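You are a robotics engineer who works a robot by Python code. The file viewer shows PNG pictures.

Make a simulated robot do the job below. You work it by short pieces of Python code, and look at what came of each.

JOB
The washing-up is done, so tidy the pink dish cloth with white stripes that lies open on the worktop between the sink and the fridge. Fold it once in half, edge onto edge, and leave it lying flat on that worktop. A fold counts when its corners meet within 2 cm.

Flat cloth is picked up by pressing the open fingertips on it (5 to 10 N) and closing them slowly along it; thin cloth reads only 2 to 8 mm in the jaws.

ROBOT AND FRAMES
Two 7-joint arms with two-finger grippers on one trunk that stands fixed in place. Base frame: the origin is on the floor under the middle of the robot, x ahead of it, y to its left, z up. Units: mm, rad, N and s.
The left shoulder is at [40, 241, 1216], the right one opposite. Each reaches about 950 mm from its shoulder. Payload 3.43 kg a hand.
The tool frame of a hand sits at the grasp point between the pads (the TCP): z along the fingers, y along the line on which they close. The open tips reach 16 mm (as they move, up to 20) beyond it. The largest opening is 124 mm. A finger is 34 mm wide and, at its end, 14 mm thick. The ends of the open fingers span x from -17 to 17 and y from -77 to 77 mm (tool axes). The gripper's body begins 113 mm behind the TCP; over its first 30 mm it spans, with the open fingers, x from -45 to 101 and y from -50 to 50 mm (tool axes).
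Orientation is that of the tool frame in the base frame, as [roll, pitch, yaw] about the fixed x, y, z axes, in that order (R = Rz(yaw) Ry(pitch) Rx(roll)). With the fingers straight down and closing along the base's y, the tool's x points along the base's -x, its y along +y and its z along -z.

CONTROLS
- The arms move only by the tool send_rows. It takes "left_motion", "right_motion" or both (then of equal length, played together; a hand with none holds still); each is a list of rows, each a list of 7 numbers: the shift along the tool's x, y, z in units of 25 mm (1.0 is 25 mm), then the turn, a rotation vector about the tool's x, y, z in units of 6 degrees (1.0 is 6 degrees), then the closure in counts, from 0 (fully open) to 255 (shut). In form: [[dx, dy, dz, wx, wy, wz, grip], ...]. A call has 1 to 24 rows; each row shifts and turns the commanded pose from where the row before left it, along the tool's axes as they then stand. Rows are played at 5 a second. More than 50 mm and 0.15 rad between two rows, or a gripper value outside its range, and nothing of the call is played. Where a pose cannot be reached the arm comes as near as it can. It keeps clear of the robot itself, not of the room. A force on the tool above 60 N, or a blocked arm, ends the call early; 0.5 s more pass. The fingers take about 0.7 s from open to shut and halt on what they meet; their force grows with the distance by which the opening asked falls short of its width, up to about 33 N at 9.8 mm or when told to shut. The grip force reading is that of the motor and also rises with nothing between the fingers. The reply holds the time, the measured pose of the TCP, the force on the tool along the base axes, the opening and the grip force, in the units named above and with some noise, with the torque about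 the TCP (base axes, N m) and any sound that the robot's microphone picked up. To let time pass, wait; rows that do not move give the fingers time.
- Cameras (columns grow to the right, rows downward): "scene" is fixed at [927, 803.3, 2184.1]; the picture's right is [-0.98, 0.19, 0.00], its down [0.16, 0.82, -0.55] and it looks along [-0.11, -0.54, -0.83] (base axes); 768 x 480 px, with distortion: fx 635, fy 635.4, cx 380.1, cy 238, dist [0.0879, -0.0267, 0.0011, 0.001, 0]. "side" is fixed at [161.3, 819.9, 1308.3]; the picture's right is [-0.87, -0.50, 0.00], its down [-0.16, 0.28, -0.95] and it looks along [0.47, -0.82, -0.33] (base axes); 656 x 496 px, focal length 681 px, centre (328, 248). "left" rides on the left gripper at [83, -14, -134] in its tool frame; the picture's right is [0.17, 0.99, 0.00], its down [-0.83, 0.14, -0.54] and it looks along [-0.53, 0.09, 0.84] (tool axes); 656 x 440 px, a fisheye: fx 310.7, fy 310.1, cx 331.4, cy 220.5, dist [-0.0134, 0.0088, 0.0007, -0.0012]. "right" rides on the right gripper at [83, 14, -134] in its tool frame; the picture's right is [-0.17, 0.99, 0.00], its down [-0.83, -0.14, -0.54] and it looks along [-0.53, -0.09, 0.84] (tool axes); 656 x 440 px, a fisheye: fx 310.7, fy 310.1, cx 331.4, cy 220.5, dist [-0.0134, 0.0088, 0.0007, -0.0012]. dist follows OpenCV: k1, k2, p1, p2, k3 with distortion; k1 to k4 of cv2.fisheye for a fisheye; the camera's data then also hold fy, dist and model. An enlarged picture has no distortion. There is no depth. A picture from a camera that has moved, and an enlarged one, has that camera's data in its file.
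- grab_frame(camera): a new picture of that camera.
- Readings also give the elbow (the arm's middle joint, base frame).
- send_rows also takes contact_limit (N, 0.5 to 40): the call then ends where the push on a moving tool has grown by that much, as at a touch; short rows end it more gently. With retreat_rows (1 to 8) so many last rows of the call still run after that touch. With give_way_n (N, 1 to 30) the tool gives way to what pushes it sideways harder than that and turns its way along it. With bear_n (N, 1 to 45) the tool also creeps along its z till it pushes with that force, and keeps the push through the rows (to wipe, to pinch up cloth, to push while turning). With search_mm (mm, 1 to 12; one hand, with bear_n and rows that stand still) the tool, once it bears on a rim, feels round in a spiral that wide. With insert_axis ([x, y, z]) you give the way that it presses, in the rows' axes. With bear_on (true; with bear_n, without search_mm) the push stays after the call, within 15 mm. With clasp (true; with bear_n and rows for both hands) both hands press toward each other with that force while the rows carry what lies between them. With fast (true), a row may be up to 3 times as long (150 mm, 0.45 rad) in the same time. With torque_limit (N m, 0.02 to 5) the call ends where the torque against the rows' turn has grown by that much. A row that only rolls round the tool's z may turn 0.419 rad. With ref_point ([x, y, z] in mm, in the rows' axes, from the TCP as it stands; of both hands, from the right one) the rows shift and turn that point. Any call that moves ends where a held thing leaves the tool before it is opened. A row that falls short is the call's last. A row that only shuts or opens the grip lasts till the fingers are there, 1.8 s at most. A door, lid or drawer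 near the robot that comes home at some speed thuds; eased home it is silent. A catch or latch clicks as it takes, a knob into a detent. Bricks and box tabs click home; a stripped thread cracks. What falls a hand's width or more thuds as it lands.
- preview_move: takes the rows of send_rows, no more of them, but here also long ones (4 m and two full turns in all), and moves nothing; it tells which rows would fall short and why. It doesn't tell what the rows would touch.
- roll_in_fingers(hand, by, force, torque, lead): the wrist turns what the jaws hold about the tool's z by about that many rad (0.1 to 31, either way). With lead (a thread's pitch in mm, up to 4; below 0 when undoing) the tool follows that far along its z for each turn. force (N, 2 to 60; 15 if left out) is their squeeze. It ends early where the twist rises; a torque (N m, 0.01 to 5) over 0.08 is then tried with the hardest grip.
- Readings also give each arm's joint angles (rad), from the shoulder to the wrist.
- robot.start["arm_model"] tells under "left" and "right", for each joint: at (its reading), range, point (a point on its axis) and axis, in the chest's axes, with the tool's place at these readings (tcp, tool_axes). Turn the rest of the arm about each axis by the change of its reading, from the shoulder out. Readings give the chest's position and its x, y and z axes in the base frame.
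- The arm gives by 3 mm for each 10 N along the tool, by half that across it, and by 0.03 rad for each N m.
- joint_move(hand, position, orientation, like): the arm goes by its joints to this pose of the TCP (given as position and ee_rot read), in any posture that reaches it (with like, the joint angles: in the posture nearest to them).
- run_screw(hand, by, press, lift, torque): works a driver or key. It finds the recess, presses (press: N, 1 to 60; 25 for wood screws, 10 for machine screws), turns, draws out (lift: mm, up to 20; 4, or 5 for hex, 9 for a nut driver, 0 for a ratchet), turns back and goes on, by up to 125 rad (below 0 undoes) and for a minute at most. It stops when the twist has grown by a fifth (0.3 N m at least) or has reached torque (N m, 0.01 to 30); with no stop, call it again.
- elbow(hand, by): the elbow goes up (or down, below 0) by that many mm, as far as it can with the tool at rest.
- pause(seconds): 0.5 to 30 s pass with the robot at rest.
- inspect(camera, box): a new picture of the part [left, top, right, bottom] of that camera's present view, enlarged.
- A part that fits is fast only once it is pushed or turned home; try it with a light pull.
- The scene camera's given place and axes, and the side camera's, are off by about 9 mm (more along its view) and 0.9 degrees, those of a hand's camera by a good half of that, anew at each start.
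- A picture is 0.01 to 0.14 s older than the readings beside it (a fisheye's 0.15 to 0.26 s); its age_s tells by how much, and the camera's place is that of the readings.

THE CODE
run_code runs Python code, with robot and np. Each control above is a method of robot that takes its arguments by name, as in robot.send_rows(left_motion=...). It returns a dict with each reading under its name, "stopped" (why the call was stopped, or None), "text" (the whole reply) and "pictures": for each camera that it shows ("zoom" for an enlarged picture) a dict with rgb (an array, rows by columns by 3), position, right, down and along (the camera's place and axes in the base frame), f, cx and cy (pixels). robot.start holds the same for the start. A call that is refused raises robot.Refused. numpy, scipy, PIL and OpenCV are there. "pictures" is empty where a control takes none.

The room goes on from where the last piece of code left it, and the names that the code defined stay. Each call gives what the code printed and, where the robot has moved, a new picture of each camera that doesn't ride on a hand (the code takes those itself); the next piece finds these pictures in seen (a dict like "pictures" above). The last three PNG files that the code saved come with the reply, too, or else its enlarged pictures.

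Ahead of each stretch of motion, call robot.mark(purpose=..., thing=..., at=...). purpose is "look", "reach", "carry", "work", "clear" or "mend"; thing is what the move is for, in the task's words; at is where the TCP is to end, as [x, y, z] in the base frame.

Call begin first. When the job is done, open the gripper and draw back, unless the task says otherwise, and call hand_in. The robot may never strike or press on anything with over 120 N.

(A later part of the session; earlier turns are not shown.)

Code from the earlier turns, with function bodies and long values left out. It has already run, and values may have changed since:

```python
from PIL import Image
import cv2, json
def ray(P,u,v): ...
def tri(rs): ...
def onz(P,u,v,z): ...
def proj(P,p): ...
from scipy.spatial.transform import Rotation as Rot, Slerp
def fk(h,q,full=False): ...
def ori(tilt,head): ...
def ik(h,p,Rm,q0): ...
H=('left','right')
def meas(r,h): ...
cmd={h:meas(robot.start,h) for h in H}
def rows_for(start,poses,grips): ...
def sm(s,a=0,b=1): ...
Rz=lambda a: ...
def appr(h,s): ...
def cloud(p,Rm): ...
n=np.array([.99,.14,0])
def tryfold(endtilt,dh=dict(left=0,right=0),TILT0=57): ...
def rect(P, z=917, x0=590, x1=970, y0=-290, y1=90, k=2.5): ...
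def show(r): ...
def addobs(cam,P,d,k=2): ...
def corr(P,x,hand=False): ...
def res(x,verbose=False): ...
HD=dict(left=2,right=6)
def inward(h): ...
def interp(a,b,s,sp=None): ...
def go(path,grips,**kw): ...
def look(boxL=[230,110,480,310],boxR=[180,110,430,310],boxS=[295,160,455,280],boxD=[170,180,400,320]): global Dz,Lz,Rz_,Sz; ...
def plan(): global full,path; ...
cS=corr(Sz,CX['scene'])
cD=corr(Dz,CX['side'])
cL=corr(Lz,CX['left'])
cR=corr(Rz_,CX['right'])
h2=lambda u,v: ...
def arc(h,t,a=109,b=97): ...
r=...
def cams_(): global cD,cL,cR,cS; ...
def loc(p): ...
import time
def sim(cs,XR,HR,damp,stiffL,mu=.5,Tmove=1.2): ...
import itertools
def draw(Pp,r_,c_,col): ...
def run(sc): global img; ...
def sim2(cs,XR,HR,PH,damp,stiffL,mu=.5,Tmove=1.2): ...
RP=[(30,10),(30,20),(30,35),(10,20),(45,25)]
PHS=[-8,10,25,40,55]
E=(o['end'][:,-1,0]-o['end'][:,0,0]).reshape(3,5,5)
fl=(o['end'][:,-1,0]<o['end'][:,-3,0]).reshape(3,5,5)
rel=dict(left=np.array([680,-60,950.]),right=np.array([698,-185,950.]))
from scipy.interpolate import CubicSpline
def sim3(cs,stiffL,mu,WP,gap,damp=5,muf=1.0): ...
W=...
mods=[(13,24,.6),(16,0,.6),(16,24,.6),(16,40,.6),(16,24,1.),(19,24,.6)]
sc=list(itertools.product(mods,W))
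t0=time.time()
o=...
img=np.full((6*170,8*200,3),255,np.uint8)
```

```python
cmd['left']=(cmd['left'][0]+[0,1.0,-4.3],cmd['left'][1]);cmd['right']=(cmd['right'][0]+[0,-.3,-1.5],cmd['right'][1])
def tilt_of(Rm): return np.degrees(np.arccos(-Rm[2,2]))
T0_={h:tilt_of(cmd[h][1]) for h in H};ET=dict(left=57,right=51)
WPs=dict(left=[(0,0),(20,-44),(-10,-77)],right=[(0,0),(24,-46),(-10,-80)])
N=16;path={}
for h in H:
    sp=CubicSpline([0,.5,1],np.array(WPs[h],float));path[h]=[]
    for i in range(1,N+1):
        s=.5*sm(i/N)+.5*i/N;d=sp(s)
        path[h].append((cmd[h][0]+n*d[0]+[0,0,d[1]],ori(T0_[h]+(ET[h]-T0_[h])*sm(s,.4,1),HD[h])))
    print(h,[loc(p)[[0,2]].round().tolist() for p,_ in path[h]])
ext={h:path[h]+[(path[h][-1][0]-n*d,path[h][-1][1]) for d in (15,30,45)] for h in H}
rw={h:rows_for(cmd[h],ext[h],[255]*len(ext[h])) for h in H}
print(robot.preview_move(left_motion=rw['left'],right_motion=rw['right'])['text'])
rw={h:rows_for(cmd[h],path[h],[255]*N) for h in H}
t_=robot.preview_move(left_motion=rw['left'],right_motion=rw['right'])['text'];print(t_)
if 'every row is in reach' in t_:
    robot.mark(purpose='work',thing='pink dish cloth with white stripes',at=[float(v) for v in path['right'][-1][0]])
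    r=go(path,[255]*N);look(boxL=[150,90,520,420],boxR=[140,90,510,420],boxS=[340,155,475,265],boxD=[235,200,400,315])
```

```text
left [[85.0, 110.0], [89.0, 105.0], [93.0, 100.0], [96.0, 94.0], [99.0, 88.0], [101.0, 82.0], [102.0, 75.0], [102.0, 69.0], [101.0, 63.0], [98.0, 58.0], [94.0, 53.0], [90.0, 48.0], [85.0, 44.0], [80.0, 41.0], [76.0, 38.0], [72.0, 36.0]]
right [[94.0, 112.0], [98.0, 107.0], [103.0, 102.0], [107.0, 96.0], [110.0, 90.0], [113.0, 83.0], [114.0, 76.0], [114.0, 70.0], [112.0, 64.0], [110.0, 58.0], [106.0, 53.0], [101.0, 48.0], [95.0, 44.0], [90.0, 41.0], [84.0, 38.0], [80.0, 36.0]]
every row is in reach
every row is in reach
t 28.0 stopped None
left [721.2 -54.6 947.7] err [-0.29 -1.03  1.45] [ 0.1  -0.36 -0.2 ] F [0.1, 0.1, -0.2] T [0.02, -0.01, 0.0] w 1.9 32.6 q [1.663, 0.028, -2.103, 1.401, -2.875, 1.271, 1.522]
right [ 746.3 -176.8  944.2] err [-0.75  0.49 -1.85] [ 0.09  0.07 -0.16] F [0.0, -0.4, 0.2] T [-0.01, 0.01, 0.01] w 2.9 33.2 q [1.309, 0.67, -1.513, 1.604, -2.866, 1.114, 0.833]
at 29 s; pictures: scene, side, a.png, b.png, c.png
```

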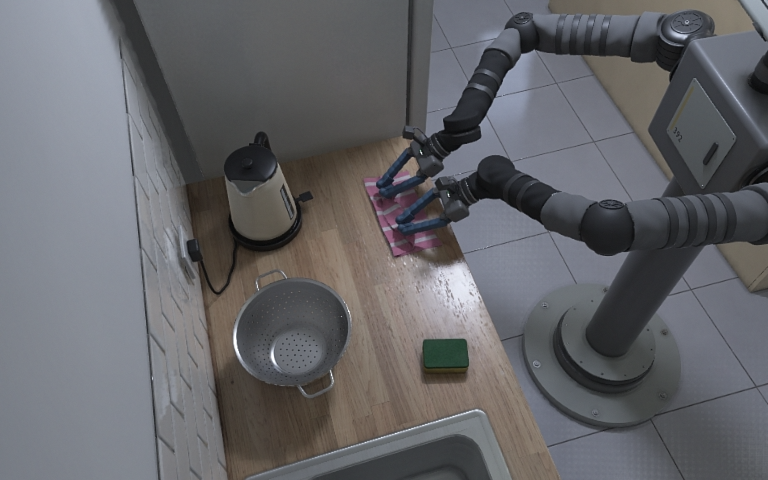

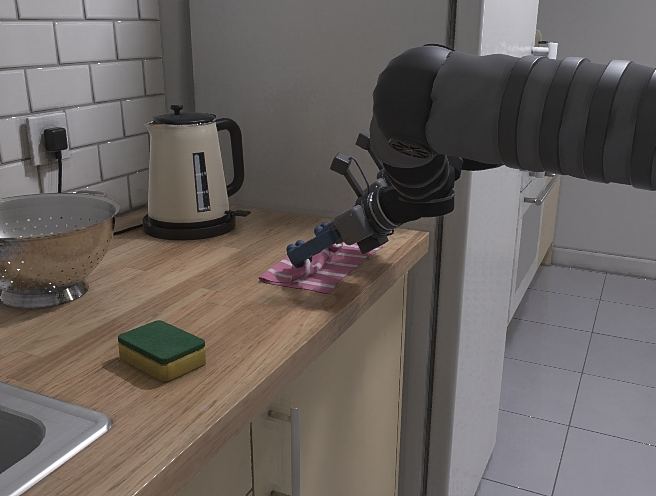

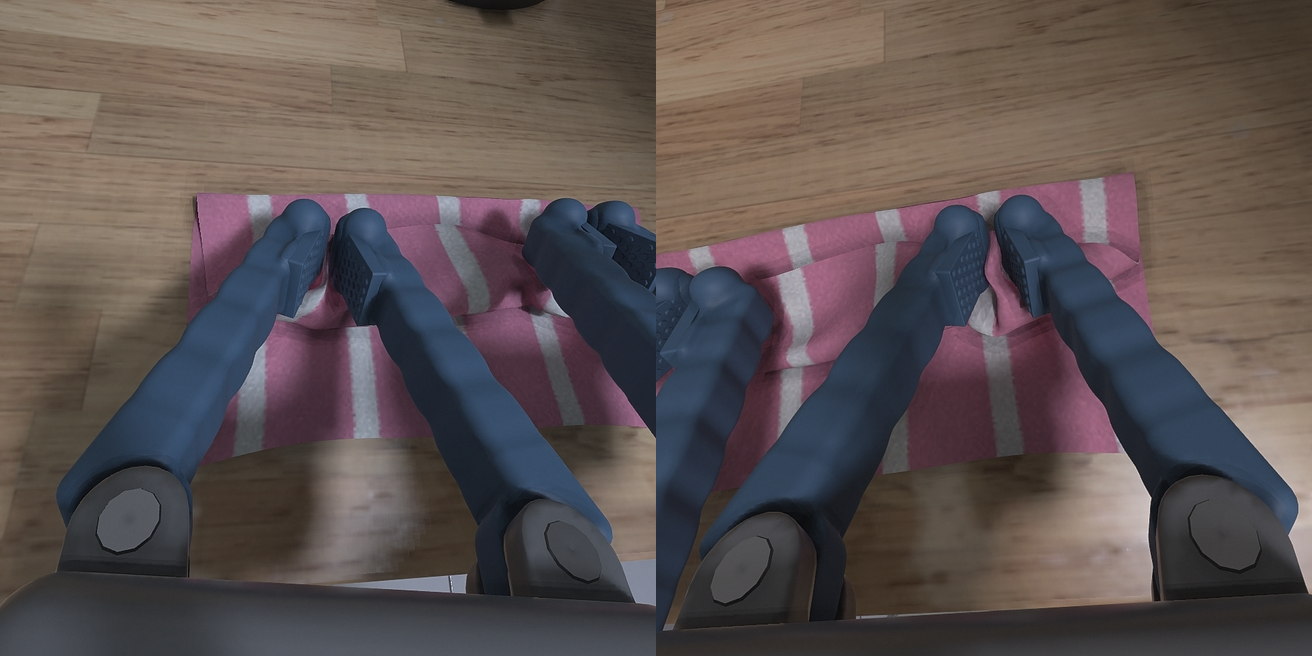

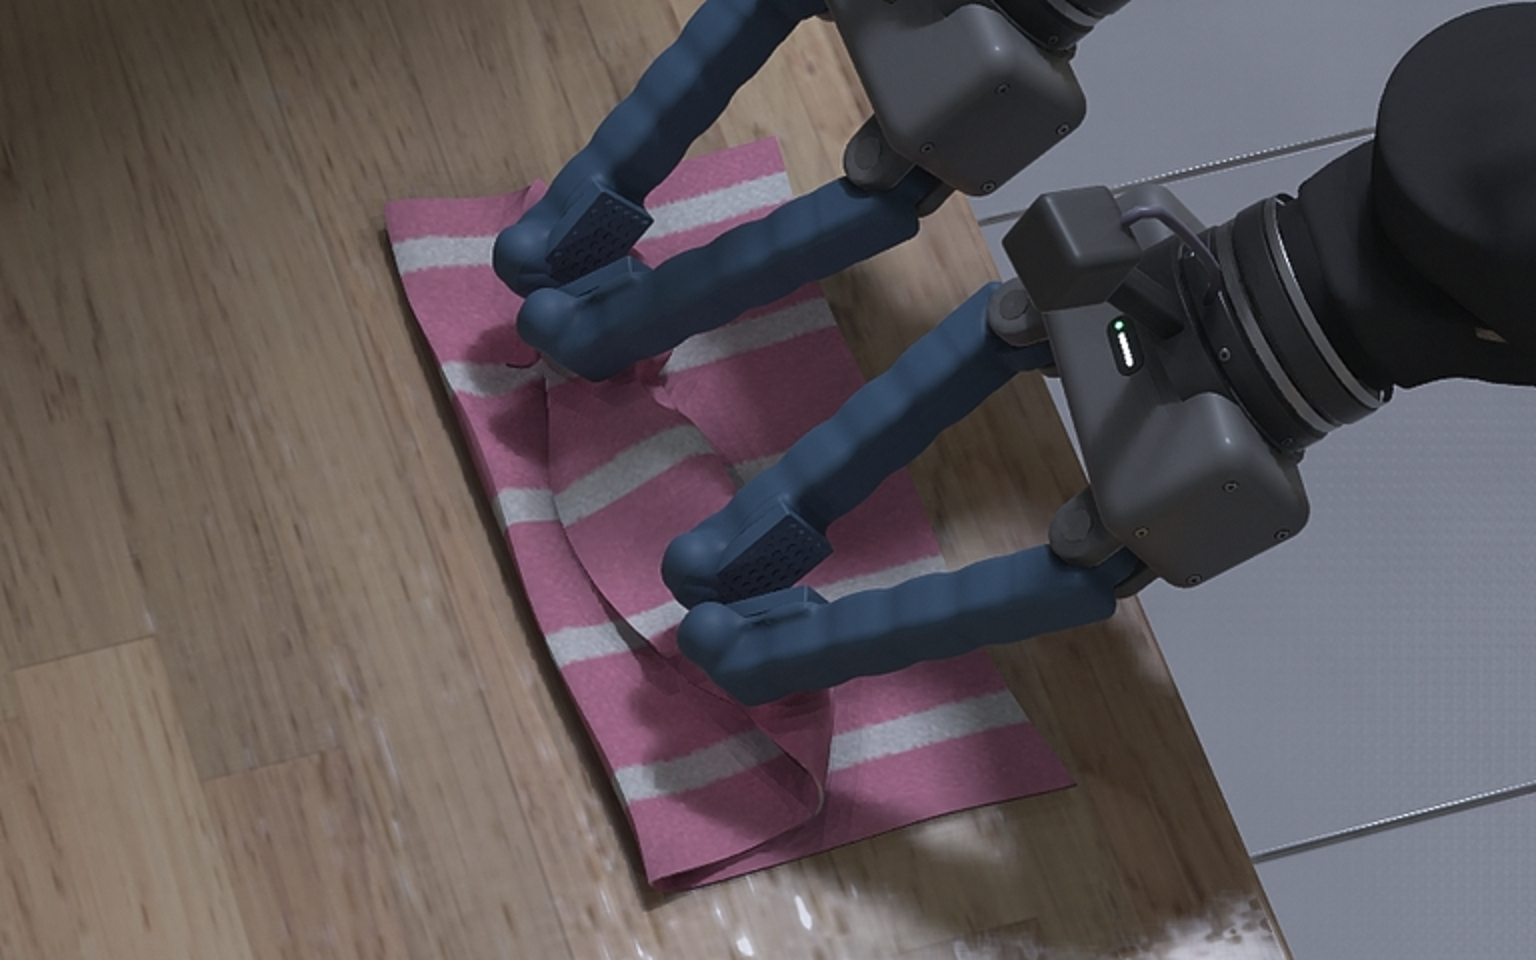

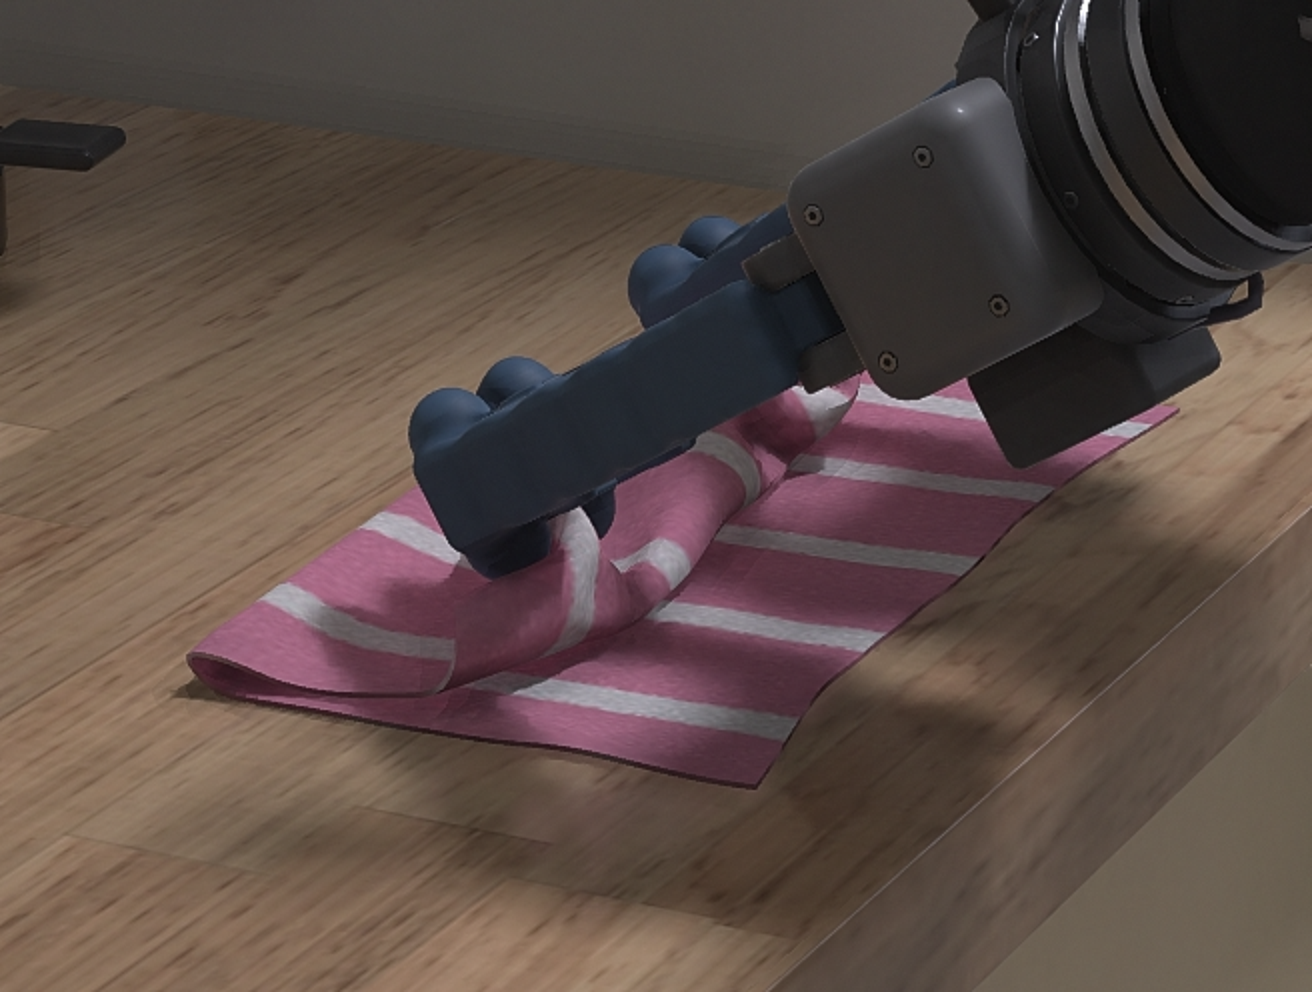

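```python
cams_()
Cn=tri([ray(cS,*h2(1076,786)),ray(cD,*h2(755,787))]);Bn=tri([ray(cS,*h2(777,137)),ray(cD,*h2(1179,408))]);print(Cn,Bn);Cn=Cn[0];Bn=Bn[0]
print('B',loc(Bn))
fl=tri([ray(cS,*h2(648,882)),ray(cD,*h2(188,657)),ray(cL,197,194)]);print('left loop',fl,loc(fl[0]))
fr=tri([ray(cS,*h2(385,203)),ray(cR,1135-656,175)]);print('right loop',fr,loc(fr[0]))
for u,v in ((622,785),(553,650),(500,507),(448,378),(397,258)): print(loc(onz(cS,*h2(u,v),917)))
print('left U',loc(tri([ray(cS,*h2(822,800)),ray(cD,*h2(453,675))])[0]))
print('right U side',loc(tri([ray(cS,*h2(540,183)),ray(cR,1139-656,262)])[0]))
print('mid edge',loc(tri([ray(cS,*h2(560,510)),ray(cL,448,225),ray(cR,793-656,268)])[0]),'mid U',loc(tri([ray(cS,*h2(700,440)),ray(cL,480,312),ray(cR,798-656,366)])[0]))
for h in H:
    p,Rm=meas(r,h);print(h,'grip',loc(p+Rm@[-12,0,12]))
Image.fromarray(rect(cS,z=914,x0=600,x1=840,y0=-290,y1=50,k=3.5)).save('a.png')
```

```text
(array([641.15,  -1.64, 910.79]), [0.1, 0.1]) (array([ 672.24, -247.85,  909.96]), [0.3, 0.3])
B [  -3.69 -248.1    -0.04]
left loop (array([763.91,   9.85, 915.99]), [0.5, 0.4, 0.7]) [123.14  -5.82   5.99]
right loop (array([ 792.37, -241.75,  913.71]), [0.9, 0.9]) [ 116.09 -258.88    3.71]
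[119.65 -38.05   7.  ]
[122.81 -87.36   7.  ]
[ 120.88 -139.54    7.  ]
[ 120.22 -188.68    7.  ]
[ 120.32 -236.15    7.  ]
left U [ 69.7  -14.68   7.5 ]
right U side [  71.5  -248.21    8.  ]
mid edge [  95.67 -113.12   34.06] mid U [  53.62 -118.01   40.9 ]
left grip [ 75.42 -64.19  21.12]
right grip [  81.33 -188.17   17.32]
at 29 s; pictures: a.png
```

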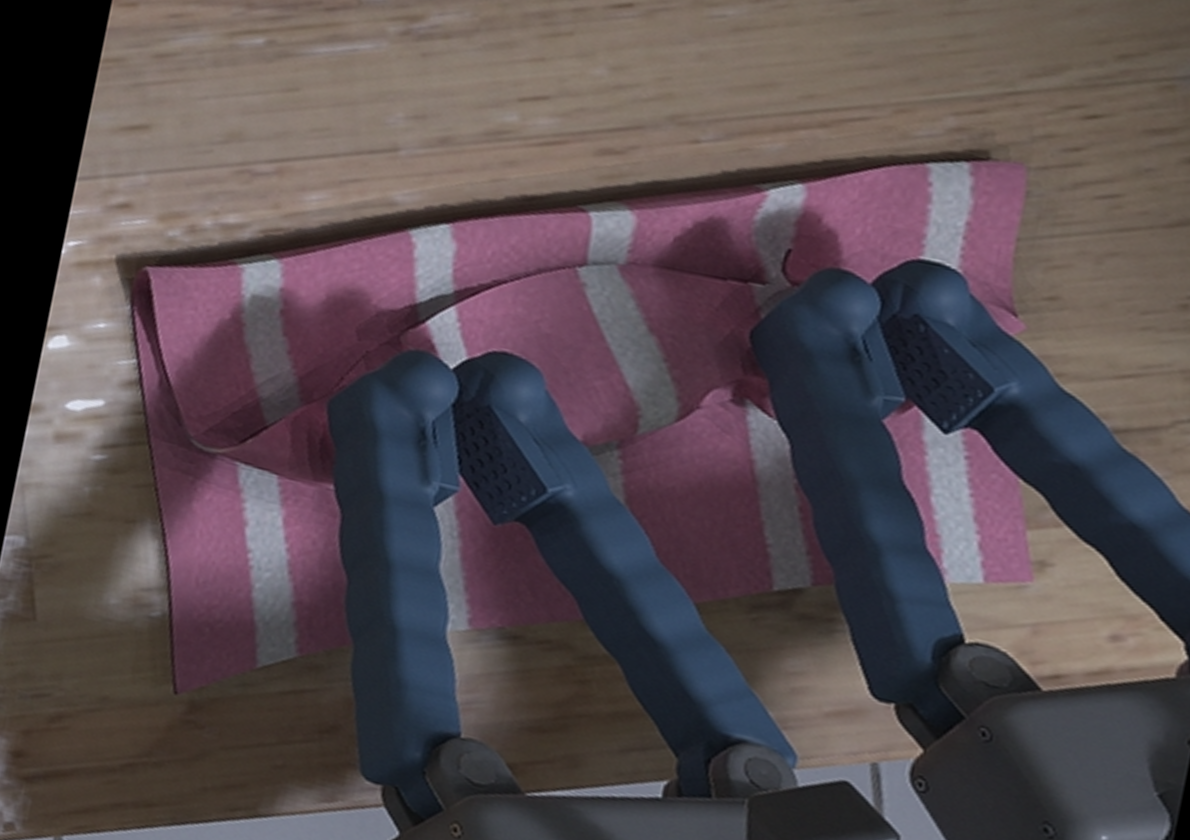

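```python
import scipy.sparse as sps
class Cloth:
    def __init__(s,c=11,Nn=26,shear=.1,mu=.6,muf=1.0,damp=4):
        s.N=Nn;l=s.l=250/(Nn-1);s.mu=mu;s.muf=muf;s.damp=damp;s.dt=3e-4
        U,W_=np.meshgrid(np.arange(Nn)*l,-np.arange(Nn)*l,indexing='ij');s.U=U.ravel();s.W=W_.ravel()
        s.X=np.stack([s.U,s.W,0*s.U],-1)[:,None,:].copy();s.V=0*s.X
        I=np.arange(Nn*Nn).reshape(Nn,Nn);s.I=I
        def mat(cols,ws):
            m=cols[0].size;return sps.csr_matrix((np.repeat(ws,m).astype(float),(np.tile(np.arange(m),len(cols)),np.concatenate([c_.ravel() for c_ in cols]))),shape=(m,Nn*Nn))
        E=[mat([I[1:],I[:-1]],[1,-1]),mat([I[:,1:],I[:,:-1]],[1,-1]),mat([I[1:,1:],I[:-1,:-1]],[1,-1]),mat([I[1:,:-1],I[:-1,1:]],[1,-1])]
        s.k=np.concatenate([np.full(e_.shape[0],1.2e6*f_) for e_,f_ in zip(E,(1,1,shear,shear))])[:,None]
        s.E=sps.vstack(E).tocsr();s.ET=s.E.T.tocsr();s.L0=np.linalg.norm(s.E@s.X[:,0],axis=1)[:,None]
        Du=mat([I[2:],I[1:-1],I[:-2]],[1,-2,1]);Dv=mat([I[:,2:],I[:,1:-1],I[:,:-2]],[1,-2,1]);Duv=mat([I[1:,1:],I[:-1,:-1],I[1:,:-1],I[:-1,1:]],[1,1,-1,-1])
        s.K=((Du.T@Du+Dv.T@Dv+2*Duv.T@Duv)*9810*c**3/l**4*1.3).tocsr()
        i0=int(Nn*.6);J=I[i0:]
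        s.S=sps.vstack([mat([J],[1]),mat([J[1:,1:],J[:-1,:-1],J[1:,:-1],J[:-1,1:]],[.25]*4)]).tocsr();s.ST=s.S.T.tocsr()
        s.i0=i0
    def mm(s,M,A): return (M@A.reshape(A.shape[0],-1)).reshape(M.shape[0],A.shape[1],3)
    def step(s,caps=None,fix=None,extra=None):
        X,V,dt=s.X,s.V,s.dt
        d=s.mm(s.E,X);ln=np.sqrt((d*d).sum(2));u=d/ln[...,None];dv=(s.mm(s.E,V)*u).sum(2)
        F=-s.mm(s.ET,(s.k*(ln-s.L0+1e-4*dv))[...,None]*u)-s.mm(s.K,X+.002*V)-s.damp*V;F[...,2]-=9810
        if extra is not None:F+=extra
        if caps is not None:
            Ps=s.mm(s.S,X);Vs=s.mm(s.S,V);Fs=np.zeros_like(Ps)
            A,Bv,rad,VA=caps  # (B,C,3)
            if s.cnt%25==0:
                rel=Ps[:,:,None]-A;al=np.clip((rel*Bv).sum(3)/(Bv*Bv).sum(2),0,1);dd=rel-al[...,None]*Bv
                s.cand=np.nonzero(np.sqrt((dd*dd).sum(3))<rad+4)
            s.cnt+=1;i,b,c_=s.cand
            rel=Ps[i,b]-A[b,c_];bv=Bv[b,c_];al=np.clip((rel*bv).sum(1)/(bv*bv).sum(1),0,1);dd=rel-al[:,None]*bv;ds=np.sqrt((dd*dd).sum(1))+1e-9;nn=dd/ds[:,None]
            vr=Vs[i,b]-VA[b,c_];vn=(vr*nn).sum(1);pen=rad[c_]-ds;fn=np.where(pen>0,np.maximum(0,4e5*pen-200*vn),0)
            vt=vr-vn[:,None]*nn;sp_=np.sqrt((vt*vt).sum(1))+1e-9
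            np.add.at(Fs,(i,b),fn[:,None]*nn-(np.minimum(s.muf*fn,1500*sp_)/sp_)[:,None]*vt)
            F+=s.mm(s.ST,Fs)
        V+=F*dt
        fl=np.where(s.U>135,2.5,0)[:,None]*(X[...,0]<125)
        pen=np.maximum(0,np.minimum((fl-X[...,2])/dt,30)-V[...,2]);V[...,2]+=pen
        sp_=np.sqrt(V[...,0]**2+V[...,1]**2)+1e-9;V[...,:2]*=np.maximum(0,1-s.mu*pen/sp_)[...,None]
        if fix is not None: V[fix[0]]=(fix[1]-X[fix[0]])/dt
        X+=V*dt
    cnt=0
def handcaps(ball,tilt,head,w):
    # ball: middle between the two lower balls' centres
    Rm=ori(tilt,head);p=ball-Rm@[-10.5,0,10.7];A=[];Bv=[]
    for sg in(-1,1):
        y=sg*(w/2+9.5)
        for a,b in (([-10.5,y,10.7],[10.5,y,10.7]),([-4,y,10.7],[-4,sg*35,-100])):
            A.append(p+Rm@a);Bv.append(Rm@(np.array(b)-a))
    return np.array(A),np.array(Bv)
RAD=np.array([9.5,8.5]*4)
def drive(cl,T,fn,fixfn=None,extra=None):
    K=20;n_=int(T/cl.dt/K)
    def caps(t):
        out=[[handcaps(*hh) for hh in b] for b in fn(t)]
        return np.array([np.concatenate([x[0] for x in b]) for b in out]),np.array([np.concatenate([x[1] for x in b]) for b in out])
    c0=caps(0);f0=fixfn(0) if fixfn else None;cl.cnt=0
    for k in range(n_):
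        c1=caps((k+1)/n_);f1=fixfn((k+1)/n_) if fixfn else None;VA=(c1[0]-c0[0])/(K*cl.dt)
        for j in range(K):
            a=(j+1)/K
            cl.step((c0[0]+(c1[0]-c0[0])*a,c0[1]+(c1[1]-c0[1])*a,RAD,VA),None if f0 is None else (f0[0],f0[1]+(f1[1]-f0[1])*a),extra)
        c0,f0=c1,f1
def upto_now(**kw):
    cl=Cloth(**kw);X0=cl.X[:,0].copy()
    near=lambda x,y:int(np.argmin((cl.U-x)**2+(cl.W-y)**2))
    ids=np.array([near(240,-10),near(230,-70),near(240,-180),near(240,-240)])
    sh=np.array([[-6,-39,0],[0,0,0],[0,0,0],[0,39,0.]])
    ex=np.zeros_like(cl.X);ex[(cl.U>215)&((abs(cl.W+40)<12)|(abs(cl.W+210)<12)),:,2]=14000
    b0=[np.array([233,-40,9.5]),np.array([238,-210,9.5])];hd=[-9,-2]
    drive(cl,.7,lambda t:[[(b0[0]+[0,-19.5*t,0],60,hd[0],42-39*t),(b0[1]+[0,19.5*t,0],53,hd[1],42-39*t)]],lambda t:(ids,(X0[ids]+sh*t)[:,None]),ex)
    b1=[b0[0]+[0,-19.5,0],b0[1]+[0,19.5,0]];X=cl.X[:,0]
    held=[np.nonzero((abs(X[:,0]-b[0]-2)<9)&(abs(X[:,1]-b[1])<5)&(X[:,2]>4))[0] for b in b1]
    ids=np.concatenate(held);off=[X[hh]-b for hh,b in zip(held,b1)]
    def ball(i,t):
        if t<.5:
            s=.6*sm(t*2);return b1[i]+[-(111.5)*(1-np.cos(np.pi*s)),0,np.sin(np.pi*s)*(92,95)[i]]
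        d=CubicSpline([0,.5,1],np.array(WPs[H[i]],float))(sm(t*2-1));return ball(i,.49999)+[d[0],0,d[1]]
    drive(cl,3.4,lambda t:[[(ball(0,t),60-3*t,hd[0],3),(ball(1,t),53-2*t,hd[1],3)]],lambda t:(ids,np.concatenate([ball(i,t)+off[i] for i in(0,1)])[:,None]))
    cl.ids=ids;cl.off=off;cl.ball=[ball(0,1),ball(1,1)];cl.hd=hd
    return cl
def render(X,Nn,sc=1.3,side=False):
    im=np.full((230,370,3),235,np.uint8);Gd=X.reshape(Nn,Nn,3)
    qs=[]
    for i in range(Nn-1):
        for j in range(Nn-1):
            q=Gd[[i,i+1,i+1,i],[j,j,j+1,j+1]];nr=np.cross(q[1]-q[3],q[2]-q[0]);nr/=np.linalg.norm(nr)+1e-9
            qs.append((q[:,2].mean()+i*.02,q,nr,j))
    for _,q,nr,j in sorted(qs,key=lambda a:a[0]):
        col=np.array([220,90,140] if nr[2]<0 else [90,120,220])*(.5+.5*abs(nr@[.3,.3,.9]))
        if int(j*250/(Nn-1)/10)%5==2: col=col*.4+140
        pts=np.stack([25-q[:,1]*sc,180-q[:,0]*sc],-1);cv2.fillConvexPoly(im,(pts*16).astype(np.int32),tuple(int(c_) for c_ in col),cv2.LINE_AA,4)
    return im
t0=time.time();CL=[upto_now(c=c_,shear=sh_) for c_,sh_ in ((9,.1),(12,.1),(12,.01))]
print(time.time()-t0)
for cl in CL:
    Gd=cl.X[:,0].reshape(cl.N,cl.N,3);print(len(cl.ids),cl.ball,'fold',Gd[:18,[0,12,25],0].max(0),'loop h',Gd[8:15,[0,12,25],2].max(0),'corners',Gd[-1,0],Gd[-1,-1],Gd[0,0],'U',Gd[16:,[0,12,25],0].min(0))
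Image.fromarray(np.hstack([render(cl.X[:,0],cl.N) for cl in CL])).save('sim.png')
```

```text
39.41872835159302
16 [array([ 77.04, -59.5 ,  20.  ]), array([  82.04, -190.5 ,   19.85])] fold [110.46 109.72 111.84] loop h [2.5 2.5 2.5] corners [ 89.19 -46.9    2.5 ] [  99.   -196.34    2.5 ] [0.62 0.14 0.  ] U [41.44 60.08 62.31]
17 [array([ 77.04, -59.5 ,  20.  ]), array([  82.04, -190.5 ,   19.85])] fold [110.56 109.83 112.03] loop h [2.5 2.5 2.5] corners [ 88.33 -46.42   2.5 ] [  97.8  -194.59    2.5 ] [0.78 0.17 0.  ] U [40.7  60.1  62.49]
18 [array([ 77.04, -59.5 ,  20.  ]), array([  82.04, -190.5 ,   19.85])] fold [132.47 129.8  135.34] loop h [2.5  2.5  1.79] corners [ 94.49 -57.54   2.5 ] [ 100.7  -191.27    2.5 ] [2.65 0.06 0.  ] U [77.5  50.05 81.92]
at 29 s; pictures: sim.png
```

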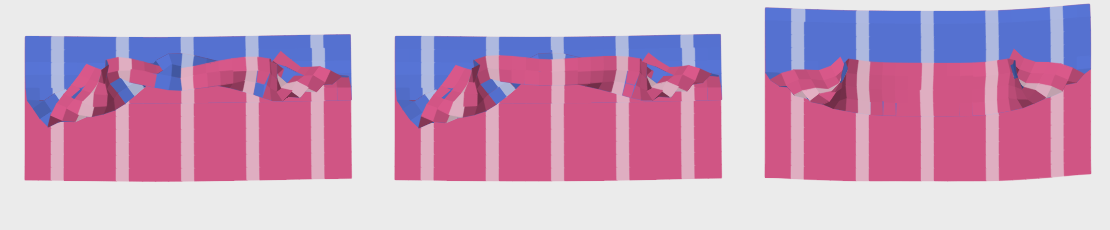

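```python
_init=Cloth.__init__;_step=Cloth.step
def init2(s,c=11,**kw):
    _init(s,c=c,**kw);I=s.I;Nn=s.N
    def mat(cols,ws):
        m=cols[0].size;return sps.csr_matrix((np.repeat(ws,m).astype(float),(np.tile(np.arange(m),len(cols)),np.concatenate([c_.ravel() for c_ in cols]))),shape=(m,Nn*Nn))
    s.D=sps.vstack([mat([I[2:],I[1:-1],I[:-2]],[1,-2,1]),mat([I[:,2:],I[:,1:-1],I[:,:-2]],[1,-2,1])]).tocsr();s.DT=s.D.T.tocsr();s.kb=9810*c**3/s.l**4*1.3
def step2(s,caps=None,fix=None,extra=None):
    if s.cnt%5==0 or not hasattr(s,'Fb') or s.Fb.shape!=s.X.shape:
        d=s.mm(s.D,s.X);th=2*np.arcsin(np.clip(np.sqrt((d*d).sum(2))/(2*s.l),1e-4,.995))
        s.Fb=-s.mm(s.DT,(s.kb*(th/np.sin(th)-1))[...,None]*d)
    _step(s,caps,fix,s.Fb if extra is None else s.Fb+extra)
Cloth.__init__=init2;Cloth.step=step2
t0=time.time();CL=[upto_now(c=c_,shear=sh_) for c_,sh_ in ((9,.02),(11,.02),(13,.03))]
print(time.time()-t0)
for cl in CL:
    Gd=cl.X[:,0].reshape(cl.N,cl.N,3);print('fold',Gd[:18,[0,12,25],0].max(0),'loop h',Gd[8:15,[0,12,25],2].max(0),'corners',Gd[-1,0],Gd[-1,-1],Gd[0,0],'U',Gd[16:,[0,12,25],0].min(0))
Image.fromarray(np.hstack([render(cl.X[:,0],cl.N) for cl in CL])).save('sim.png')
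```

```text
37.85202670097351
fold [120.29 119.6  122.23] loop h [3.71 3.29 5.26] corners [ 91.16 -56.08   2.5 ] [  98.43 -192.28    2.5 ] [0.45 0.06 0.  ] U [61.27 45.65 65.18]
fold [131.76 131.18 133.71] loop h [7.69 9.86 9.63] corners [ 91.84 -60.82   2.5 ] [  97.08 -183.49    2.5 ] [1.92 0.12 0.  ] U [83.75 62.74 92.66]
fold [131.63 136.69 133.86] loop h [9.58 7.28 9.87] corners [ 91.64 -60.56   2.5 ] [  97.67 -187.69    2.5 ] [1.79 0.18 0.  ] U [85.6  66.88 91.61]
at 29 s; pictures: sim.png
```

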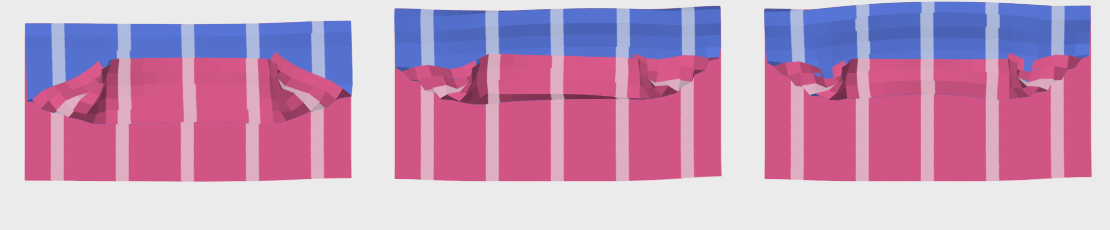

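```python
import copy
def variant(v,cl,t):
    # t 0..1 ; returns per hand (ball,tilt,head,w)
    out=[]
    for i in(0,1):
        sg=(1,-1)[i];b=cl.ball[i].copy()
        s=sm(t,v['t0'],1.0)
        w=3+(v['w0']-3)*sm(t,0,.25)+(v['w1']-v['w0'])*s
        b[1]+=sg*((w-3)/2*v.get('k',1)+v['out']*s)
        b[0]+=(v.get('xe',-25)-b[0])*s
        b[2]+=(v['z']-b[2])*sm(t,0,.25)+v.get('rise',0)*s
        out.append((b,(57,51)[i]+(v['tilt']-(57,51)[i])*sm(t,0,.5),cl.hd[i],w))
    return out
def trial(cl0,VS):
    cl=copy.copy(cl0);cl.X=np.repeat(cl0.X,len(VS),1);cl.V=0*cl.X
    drive(cl,2.2,lambda t:[variant(v,cl,t) for v in VS])
    drive(cl,.5,lambda t:[[(b+[-20*t,0,40*t],ti,hd,w) for b,ti,hd,w in variant(v,cl,1)] for v in VS])
    ims=[]
    for k,v in enumerate(VS):
        im=render(cl.X[:,k],cl.N);Gd=cl.X[:,k].reshape(cl.N,cl.N,3)
        cv2.putText(im,'%d: %d %d'%(k,np.linalg.norm(Gd[-1,0]-Gd[0,0]),np.linalg.norm(Gd[-1,-1]-Gd[0,-1])),(5,222),0,.5,(0,0,0));ims.append(im)
    return ims
base=dict(t0=.25,w0=44,w1=44,out=0,z=15.5,tilt=50)
VS=[dict(base,z=45,xe=70),base,dict(base,z=18),dict(base,tilt=20),
    dict(base,w0=15,w1=65,t0=.1),dict(base,w0=15,w1=65,t0=.1,tilt=20),dict(base,w0=15,w1=15,out=40,t0=.1),dict(base,w0=65,w1=65)]
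t0=time.time()
cl10=upto_now(c=10,shear=.02);Gd=cl10.X[:,0].reshape(26,26,3);print(Gd[:18,[0,12,25],0].max(0),Gd[16:,[0,12,25],0].min(0))
a=trial(CL[0],VS);b=trial(cl10,VS);print(time.time()-t0)
Image.fromarray(np.vstack([np.hstack(a[:4]),np.hstack(a[4:]),np.hstack(b[:4]),np.hstack(b[4:])])).save('sim.png')
```

```text
[121.65 119.92 123.58] [63.01 42.67 65.43]
121.81695747375488
at 29 s; pictures: sim.png
```

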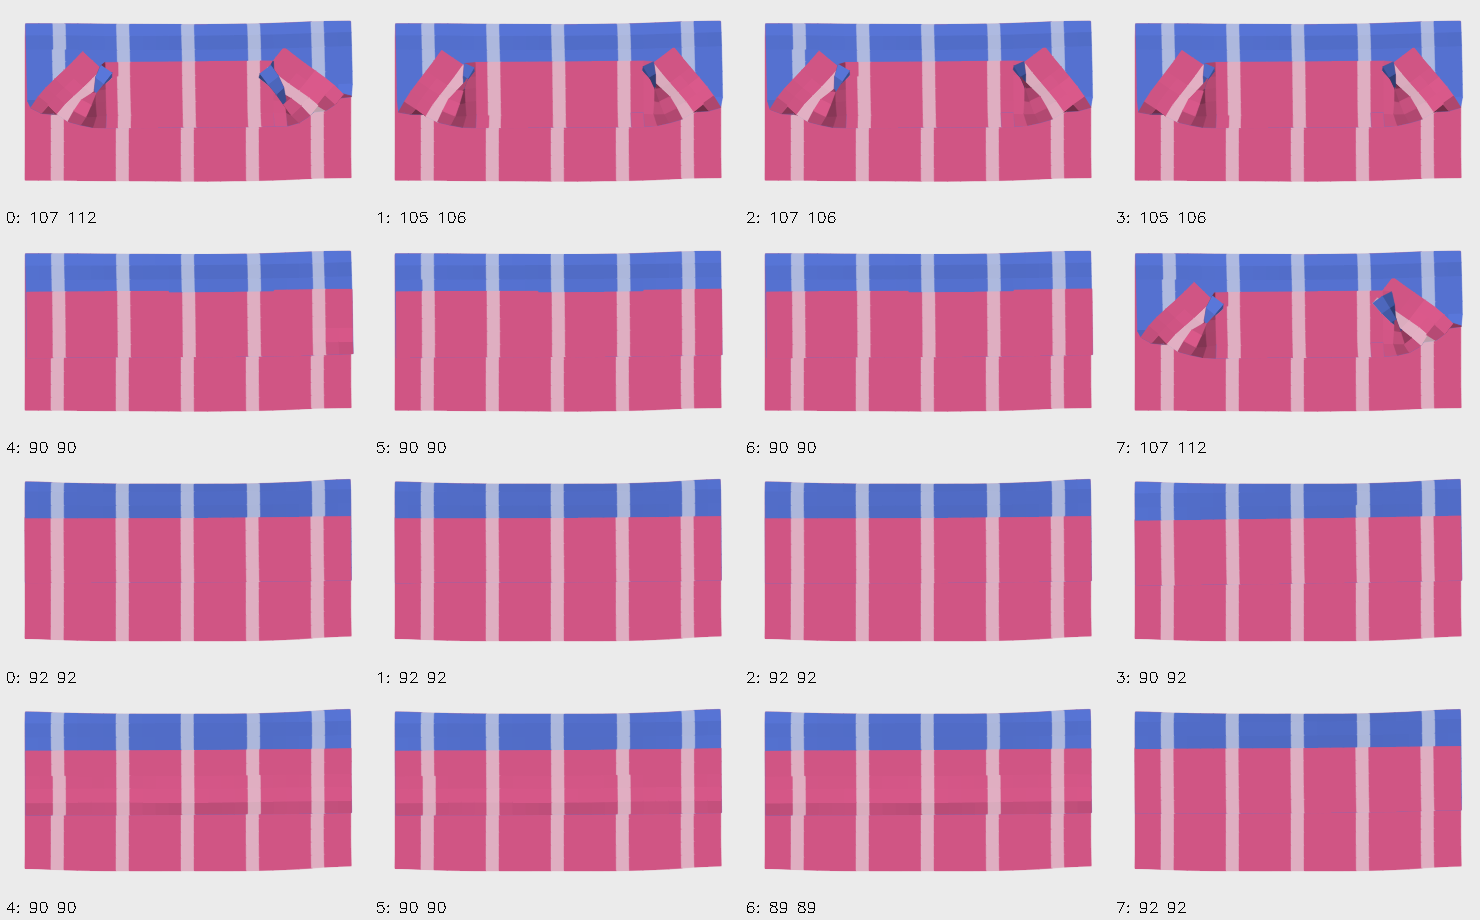

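```python
import inspect as _insp
def step3(s,caps=None,fix=None,extra=None):
    X,V,dt=s.X,s.V,s.dt
    if s.cnt%4==0 or s.Fb.shape!=X.shape:
        d=s.mm(s.D,X);th=2*np.arcsin(np.clip(np.sqrt((d*d).sum(2))/(2*s.l),1e-4,.997))
        s.Fb=-s.mm(s.DT,(s.kb*(th/np.sin(th)-1))[...,None]*d)
        Gd=X.reshape(s.N,s.N,-1,3);tx=np.zeros(Gd.shape[:3]);tx[1:]=(Gd[1:,...,0]-Gd[:-1,...,0])/s.l;tx=tx.reshape(s.N**2,-1)
        U=s.U[:,None];s.fl=(np.where((U>100)&(tx<-.3),2.5,0)+np.where((U>165)&(tx>=-.3),5,0))*(X[...,0]<140)
    d=s.mm(s.E,X);ln=np.sqrt((d*d).sum(2));u=d/ln[...,None];dv=(s.mm(s.E,V)*u).sum(2)
    F=s.Fb-s.mm(s.ET,(s.k*(ln-s.L0+1e-4*dv))[...,None]*u)-s.mm(s.K,X+.004*V)-s.damp*V;F[...,2]-=9810
    if extra is not None:F+=extra
    Ps=s.mm(s.S,X);Vs=s.mm(s.S,V);Fs=np.zeros_like(Ps);A,Bv,rad,VA=caps
    if s.cnt%40==0:
        rel=Ps[:,:,None]-A;al=np.clip((rel*Bv).sum(3)/(Bv*Bv).sum(2),0,1);dd=rel-al[...,None]*Bv
        s.cand=np.nonzero(np.sqrt((dd*dd).sum(3))<rad+5)
    s.cnt+=1;i,b,c_=s.cand
    rel=Ps[i,b]-A[b,c_];bv=Bv[b,c_];al=np.clip((rel*bv).sum(1)/(bv*bv).sum(1),0,1);dd=rel-al[:,None]*bv;ds=np.sqrt((dd*dd).sum(1))+1e-9;nn=dd/ds[:,None]
    vr=Vs[i,b]-VA[b,c_];vn=(vr*nn).sum(1);pen=rad[c_]-ds;fn=np.where(pen>0,np.maximum(0,4e5*pen-200*vn),0)
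    vt=vr-vn[:,None]*nn;sp_=np.sqrt((vt*vt).sum(1))+1e-9
    np.add.at(Fs,(i,b),fn[:,None]*nn-(np.minimum(s.muf*fn,1500*sp_)/sp_)[:,None]*vt)
    V+=(F+s.mm(s.ST,Fs))*dt
    pen=np.maximum(0,np.minimum((s.fl-X[...,2])/dt,30)-V[...,2]);V[...,2]+=pen
    sp_=np.sqrt(V[...,0]**2+V[...,1]**2)+1e-9;V[...,:2]*=np.maximum(0,1-s.mu*pen/sp_)[...,None]
    if fix is not None: V[fix[0]]=(fix[1]-X[fix[0]])/dt
    X+=V*dt
Cloth.step=step3
def stat(cl):
    Gd=cl.X[:,0].reshape(cl.N,cl.N,3);print('fold',Gd[:18,[0,12,25],0].max(0),'loop h',Gd[8:15,[0,12,25],2].max(0),'corners',Gd[-1,0],Gd[-1,-1],'U',Gd[16:,[0,12,25],0].min(0))
t0=time.time();CL=[upto_now(c=c_,shear=sh_) for c_,sh_ in ((9,.02),(10.5,.03),(12,.05))]
for cl in CL: stat(cl)
VS=[dict(base,z=45,xe=70),base,dict(base,tilt=20),dict(base,w0=15,w1=65,t0=.1),dict(base,w0=15,w1=65,t0=.1,tilt=20),dict(base,w0=15,w1=15,out=40,t0=.1),dict(base,w0=12,w1=12,out=15,t0=.05),dict(base,w0=25,w1=65,t0=.15,z=18)]
a=trial(CL[0],VS);b=trial(CL[1],VS);print(time.time()-t0)
Image.fromarray(np.vstack([np.hstack(a[:4]),np.hstack(a[4:]),np.hstack(b[:4]),np.hstack(b[4:])])).save('sim.png')
```

```text
fold [121.43 119.85 123.31] loop h [2.5  2.97 3.32] corners [ 92.32 -55.56   5.  ] [  99.28 -192.54    5.  ] U [61.9  46.41 65.06]
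fold [121.44 121.35 123.04] loop h [9.82 9.84 9.87] corners [ 92.72 -58.21   5.  ] [  98.76 -190.62    5.  ] U [71.22 52.75 73.67]
fold [127.76 128.24 130.51] loop h [10.31 10.72 10.09] corners [ 91.8  -59.74   5.  ] [  98.22 -189.93    5.  ] U [78.97 55.09 83.25]
137.09855222702026
at 29 s; pictures: sim.png
```

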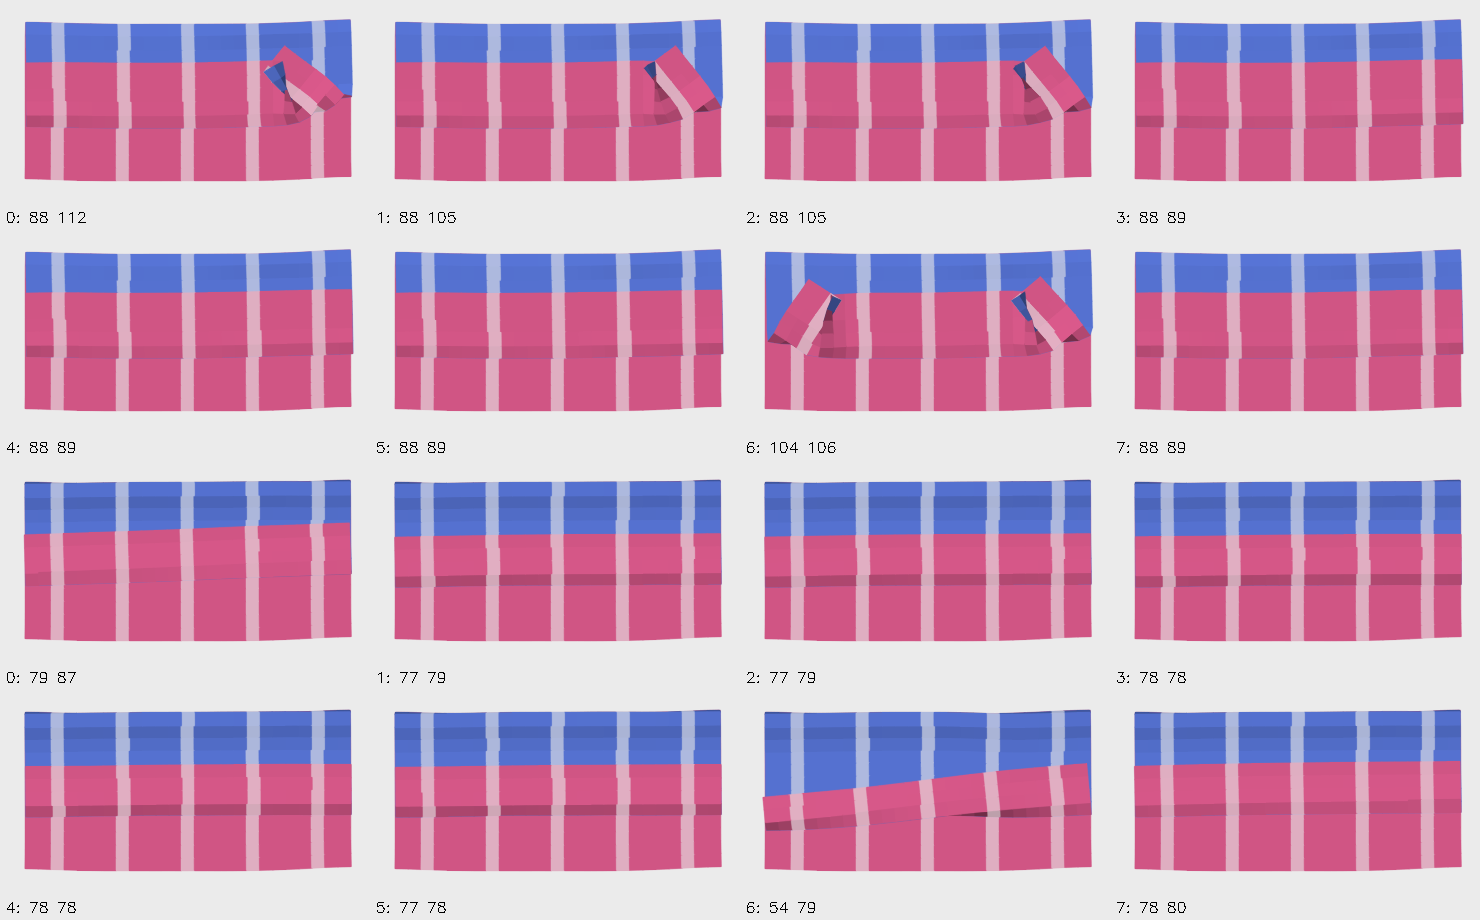

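```python
def handcaps(ball,tilt,head,w):
    Rm=ori(tilt,head) if np.isscalar(tilt) else tilt
    p=ball-Rm@[-10.5,0,10.7];A=[];Bv=[]
    for sg in(-1,1):
        y=sg*(w/2+9.5)
        for a,b in (([-10.5,y,10.7],[10.5,y,10.7]),([-4,y,10.7],[-4,sg*35,-100])):
            A.append(p+Rm@a);Bv.append(Rm@(np.array(b)-a))
    return np.array(A),np.array(Bv)
def pose_v(v,cl,i,t):
    sg=(1,-1)[i];vv=v[i] if isinstance(v,(list,tuple)) else v
    t0_=(57,51)[i];s=sm(t)
    Rm=ori(t0_+(vv['tilt']-t0_)*s,cl.hd[i]+(-sg*vv['head']-cl.hd[i])*s)@Rz(np.radians(sg*vv['roll'])*s)
    b=cl.ball[i].copy();b[0]+=(vv['x']-b[0])*sm(t,.15,1);b[2]+=(vv['z']-b[2])*sm(t,0,.7);b[1]+=sg*vv.get('out',0)*s
    return b,Rm
def trial2(cl0,VS):
    cl=copy.copy(cl0);cl.X=np.repeat(cl0.X,len(VS),1);cl.V=0*cl.X
    R0=[ori(57,cl.hd[0]),ori(51,cl.hd[1])]
    def fx(t):
        o=[]
        for v in VS:
            o.append(np.concatenate([(lambda b,Rm:b+cl.off[i]@(Rm@R0[i].T).T)(*pose_v(v,cl,i,t)) for i in(0,1)]))
        return cl.ids,np.stack(o,1)
    drive(cl,1.3,lambda t:[[(*pose_v(v,cl,i,t),0,3) for i in(0,1)] for v in VS],fx)
    pre_=cl.X.copy()
    def rl(v,i,t):
        b,Rm=pose_v(v,cl,i,1);s=sm(t,.3,1)
        return (b+np.array([-60,(1,-1)[i]*25,15])*s,Rm,0,3+47*sm(t,0,.45))
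    drive(cl,1.4,lambda t:[[rl(v,i,t) for i in(0,1)] for v in VS])
    ims=[]
    for k,v in enumerate(VS):
        im=np.vstack([render(pre_[:,k],cl.N)[10:200],render(cl.X[:,k],cl.N)]);Gd=cl.X[:,k].reshape(cl.N,cl.N,3)
        cv2.putText(im,'%d: %s %s'%(k,(Gd[-1,0]-Gd[0,0])[:2].round(),(Gd[-1,-1]-Gd[0,-1])[:2].round()),(5,412),0,.5,(0,0,0));ims.append(im)
    return ims
def resid(tilt0,hd0,Rm):
    Rr=Rm@ori(tilt0,hd0).T;return np.degrees(Rot.from_matrix(Rr@Rot.from_euler('y',np.pi).as_matrix()).magnitude())
for hd,tilt in ((0,95),(25,90),(35,90),(45,90),(45,100),(60,80),(75,75),(45,70)):
    rs=[resid(53,-2,ori(tilt,hd)@Rz(np.radians(-ro))) for ro in range(-180,180,10)];k=np.argmin(rs)
    print(hd,tilt,'best roll',-180+10*k,round(rs[k]),'roll0',round(rs[18]),[round(rs[18+j*np.sign(k-18)]) for j in (3,6,9)])
```

```text
0 95 best roll -10 138 roll0 138 [139, 143, 149]
25 90 best roll 60 137 roll0 144 [139, 137, 139]
35 90 best roll 80 132 roll0 145 [137, 133, 132]
45 90 best roll 100 126 roll0 146 [136, 129, 126]
45 100 best roll 90 118 roll0 136 [126, 120, 118]
60 80 best roll 130 121 roll0 156 [144, 133, 125]
75 75 best roll 150 112 roll0 162 [147, 133, 122]
45 70 best roll 130 139 roll0 164 [155, 147, 142]
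at 29 s; pictures: none, as the robot has not moved
```

```python
V=lambda tilt,head,roll,x,z,**k:dict(tilt=tilt,head=head,roll=roll,x=x,z=z,**k)
VS=[V(54,0,0,55,25),V(54,0,0,55,50),V(95,0,0,50,40),V(95,0,0,35,35),V(110,0,0,40,40),V(140,0,0,35,35),V(95,40,70,45,40),V(95,40,0,45,40)]
t0=time.time();a=trial2(CL[1],VS);print(time.time()-t0)
Image.fromarray(np.vstack([np.hstack(a[:4]),np.hstack(a[4:])])).save('sim.png')
```

```text
45.80419850349426
at 29 s; pictures: sim.png
```

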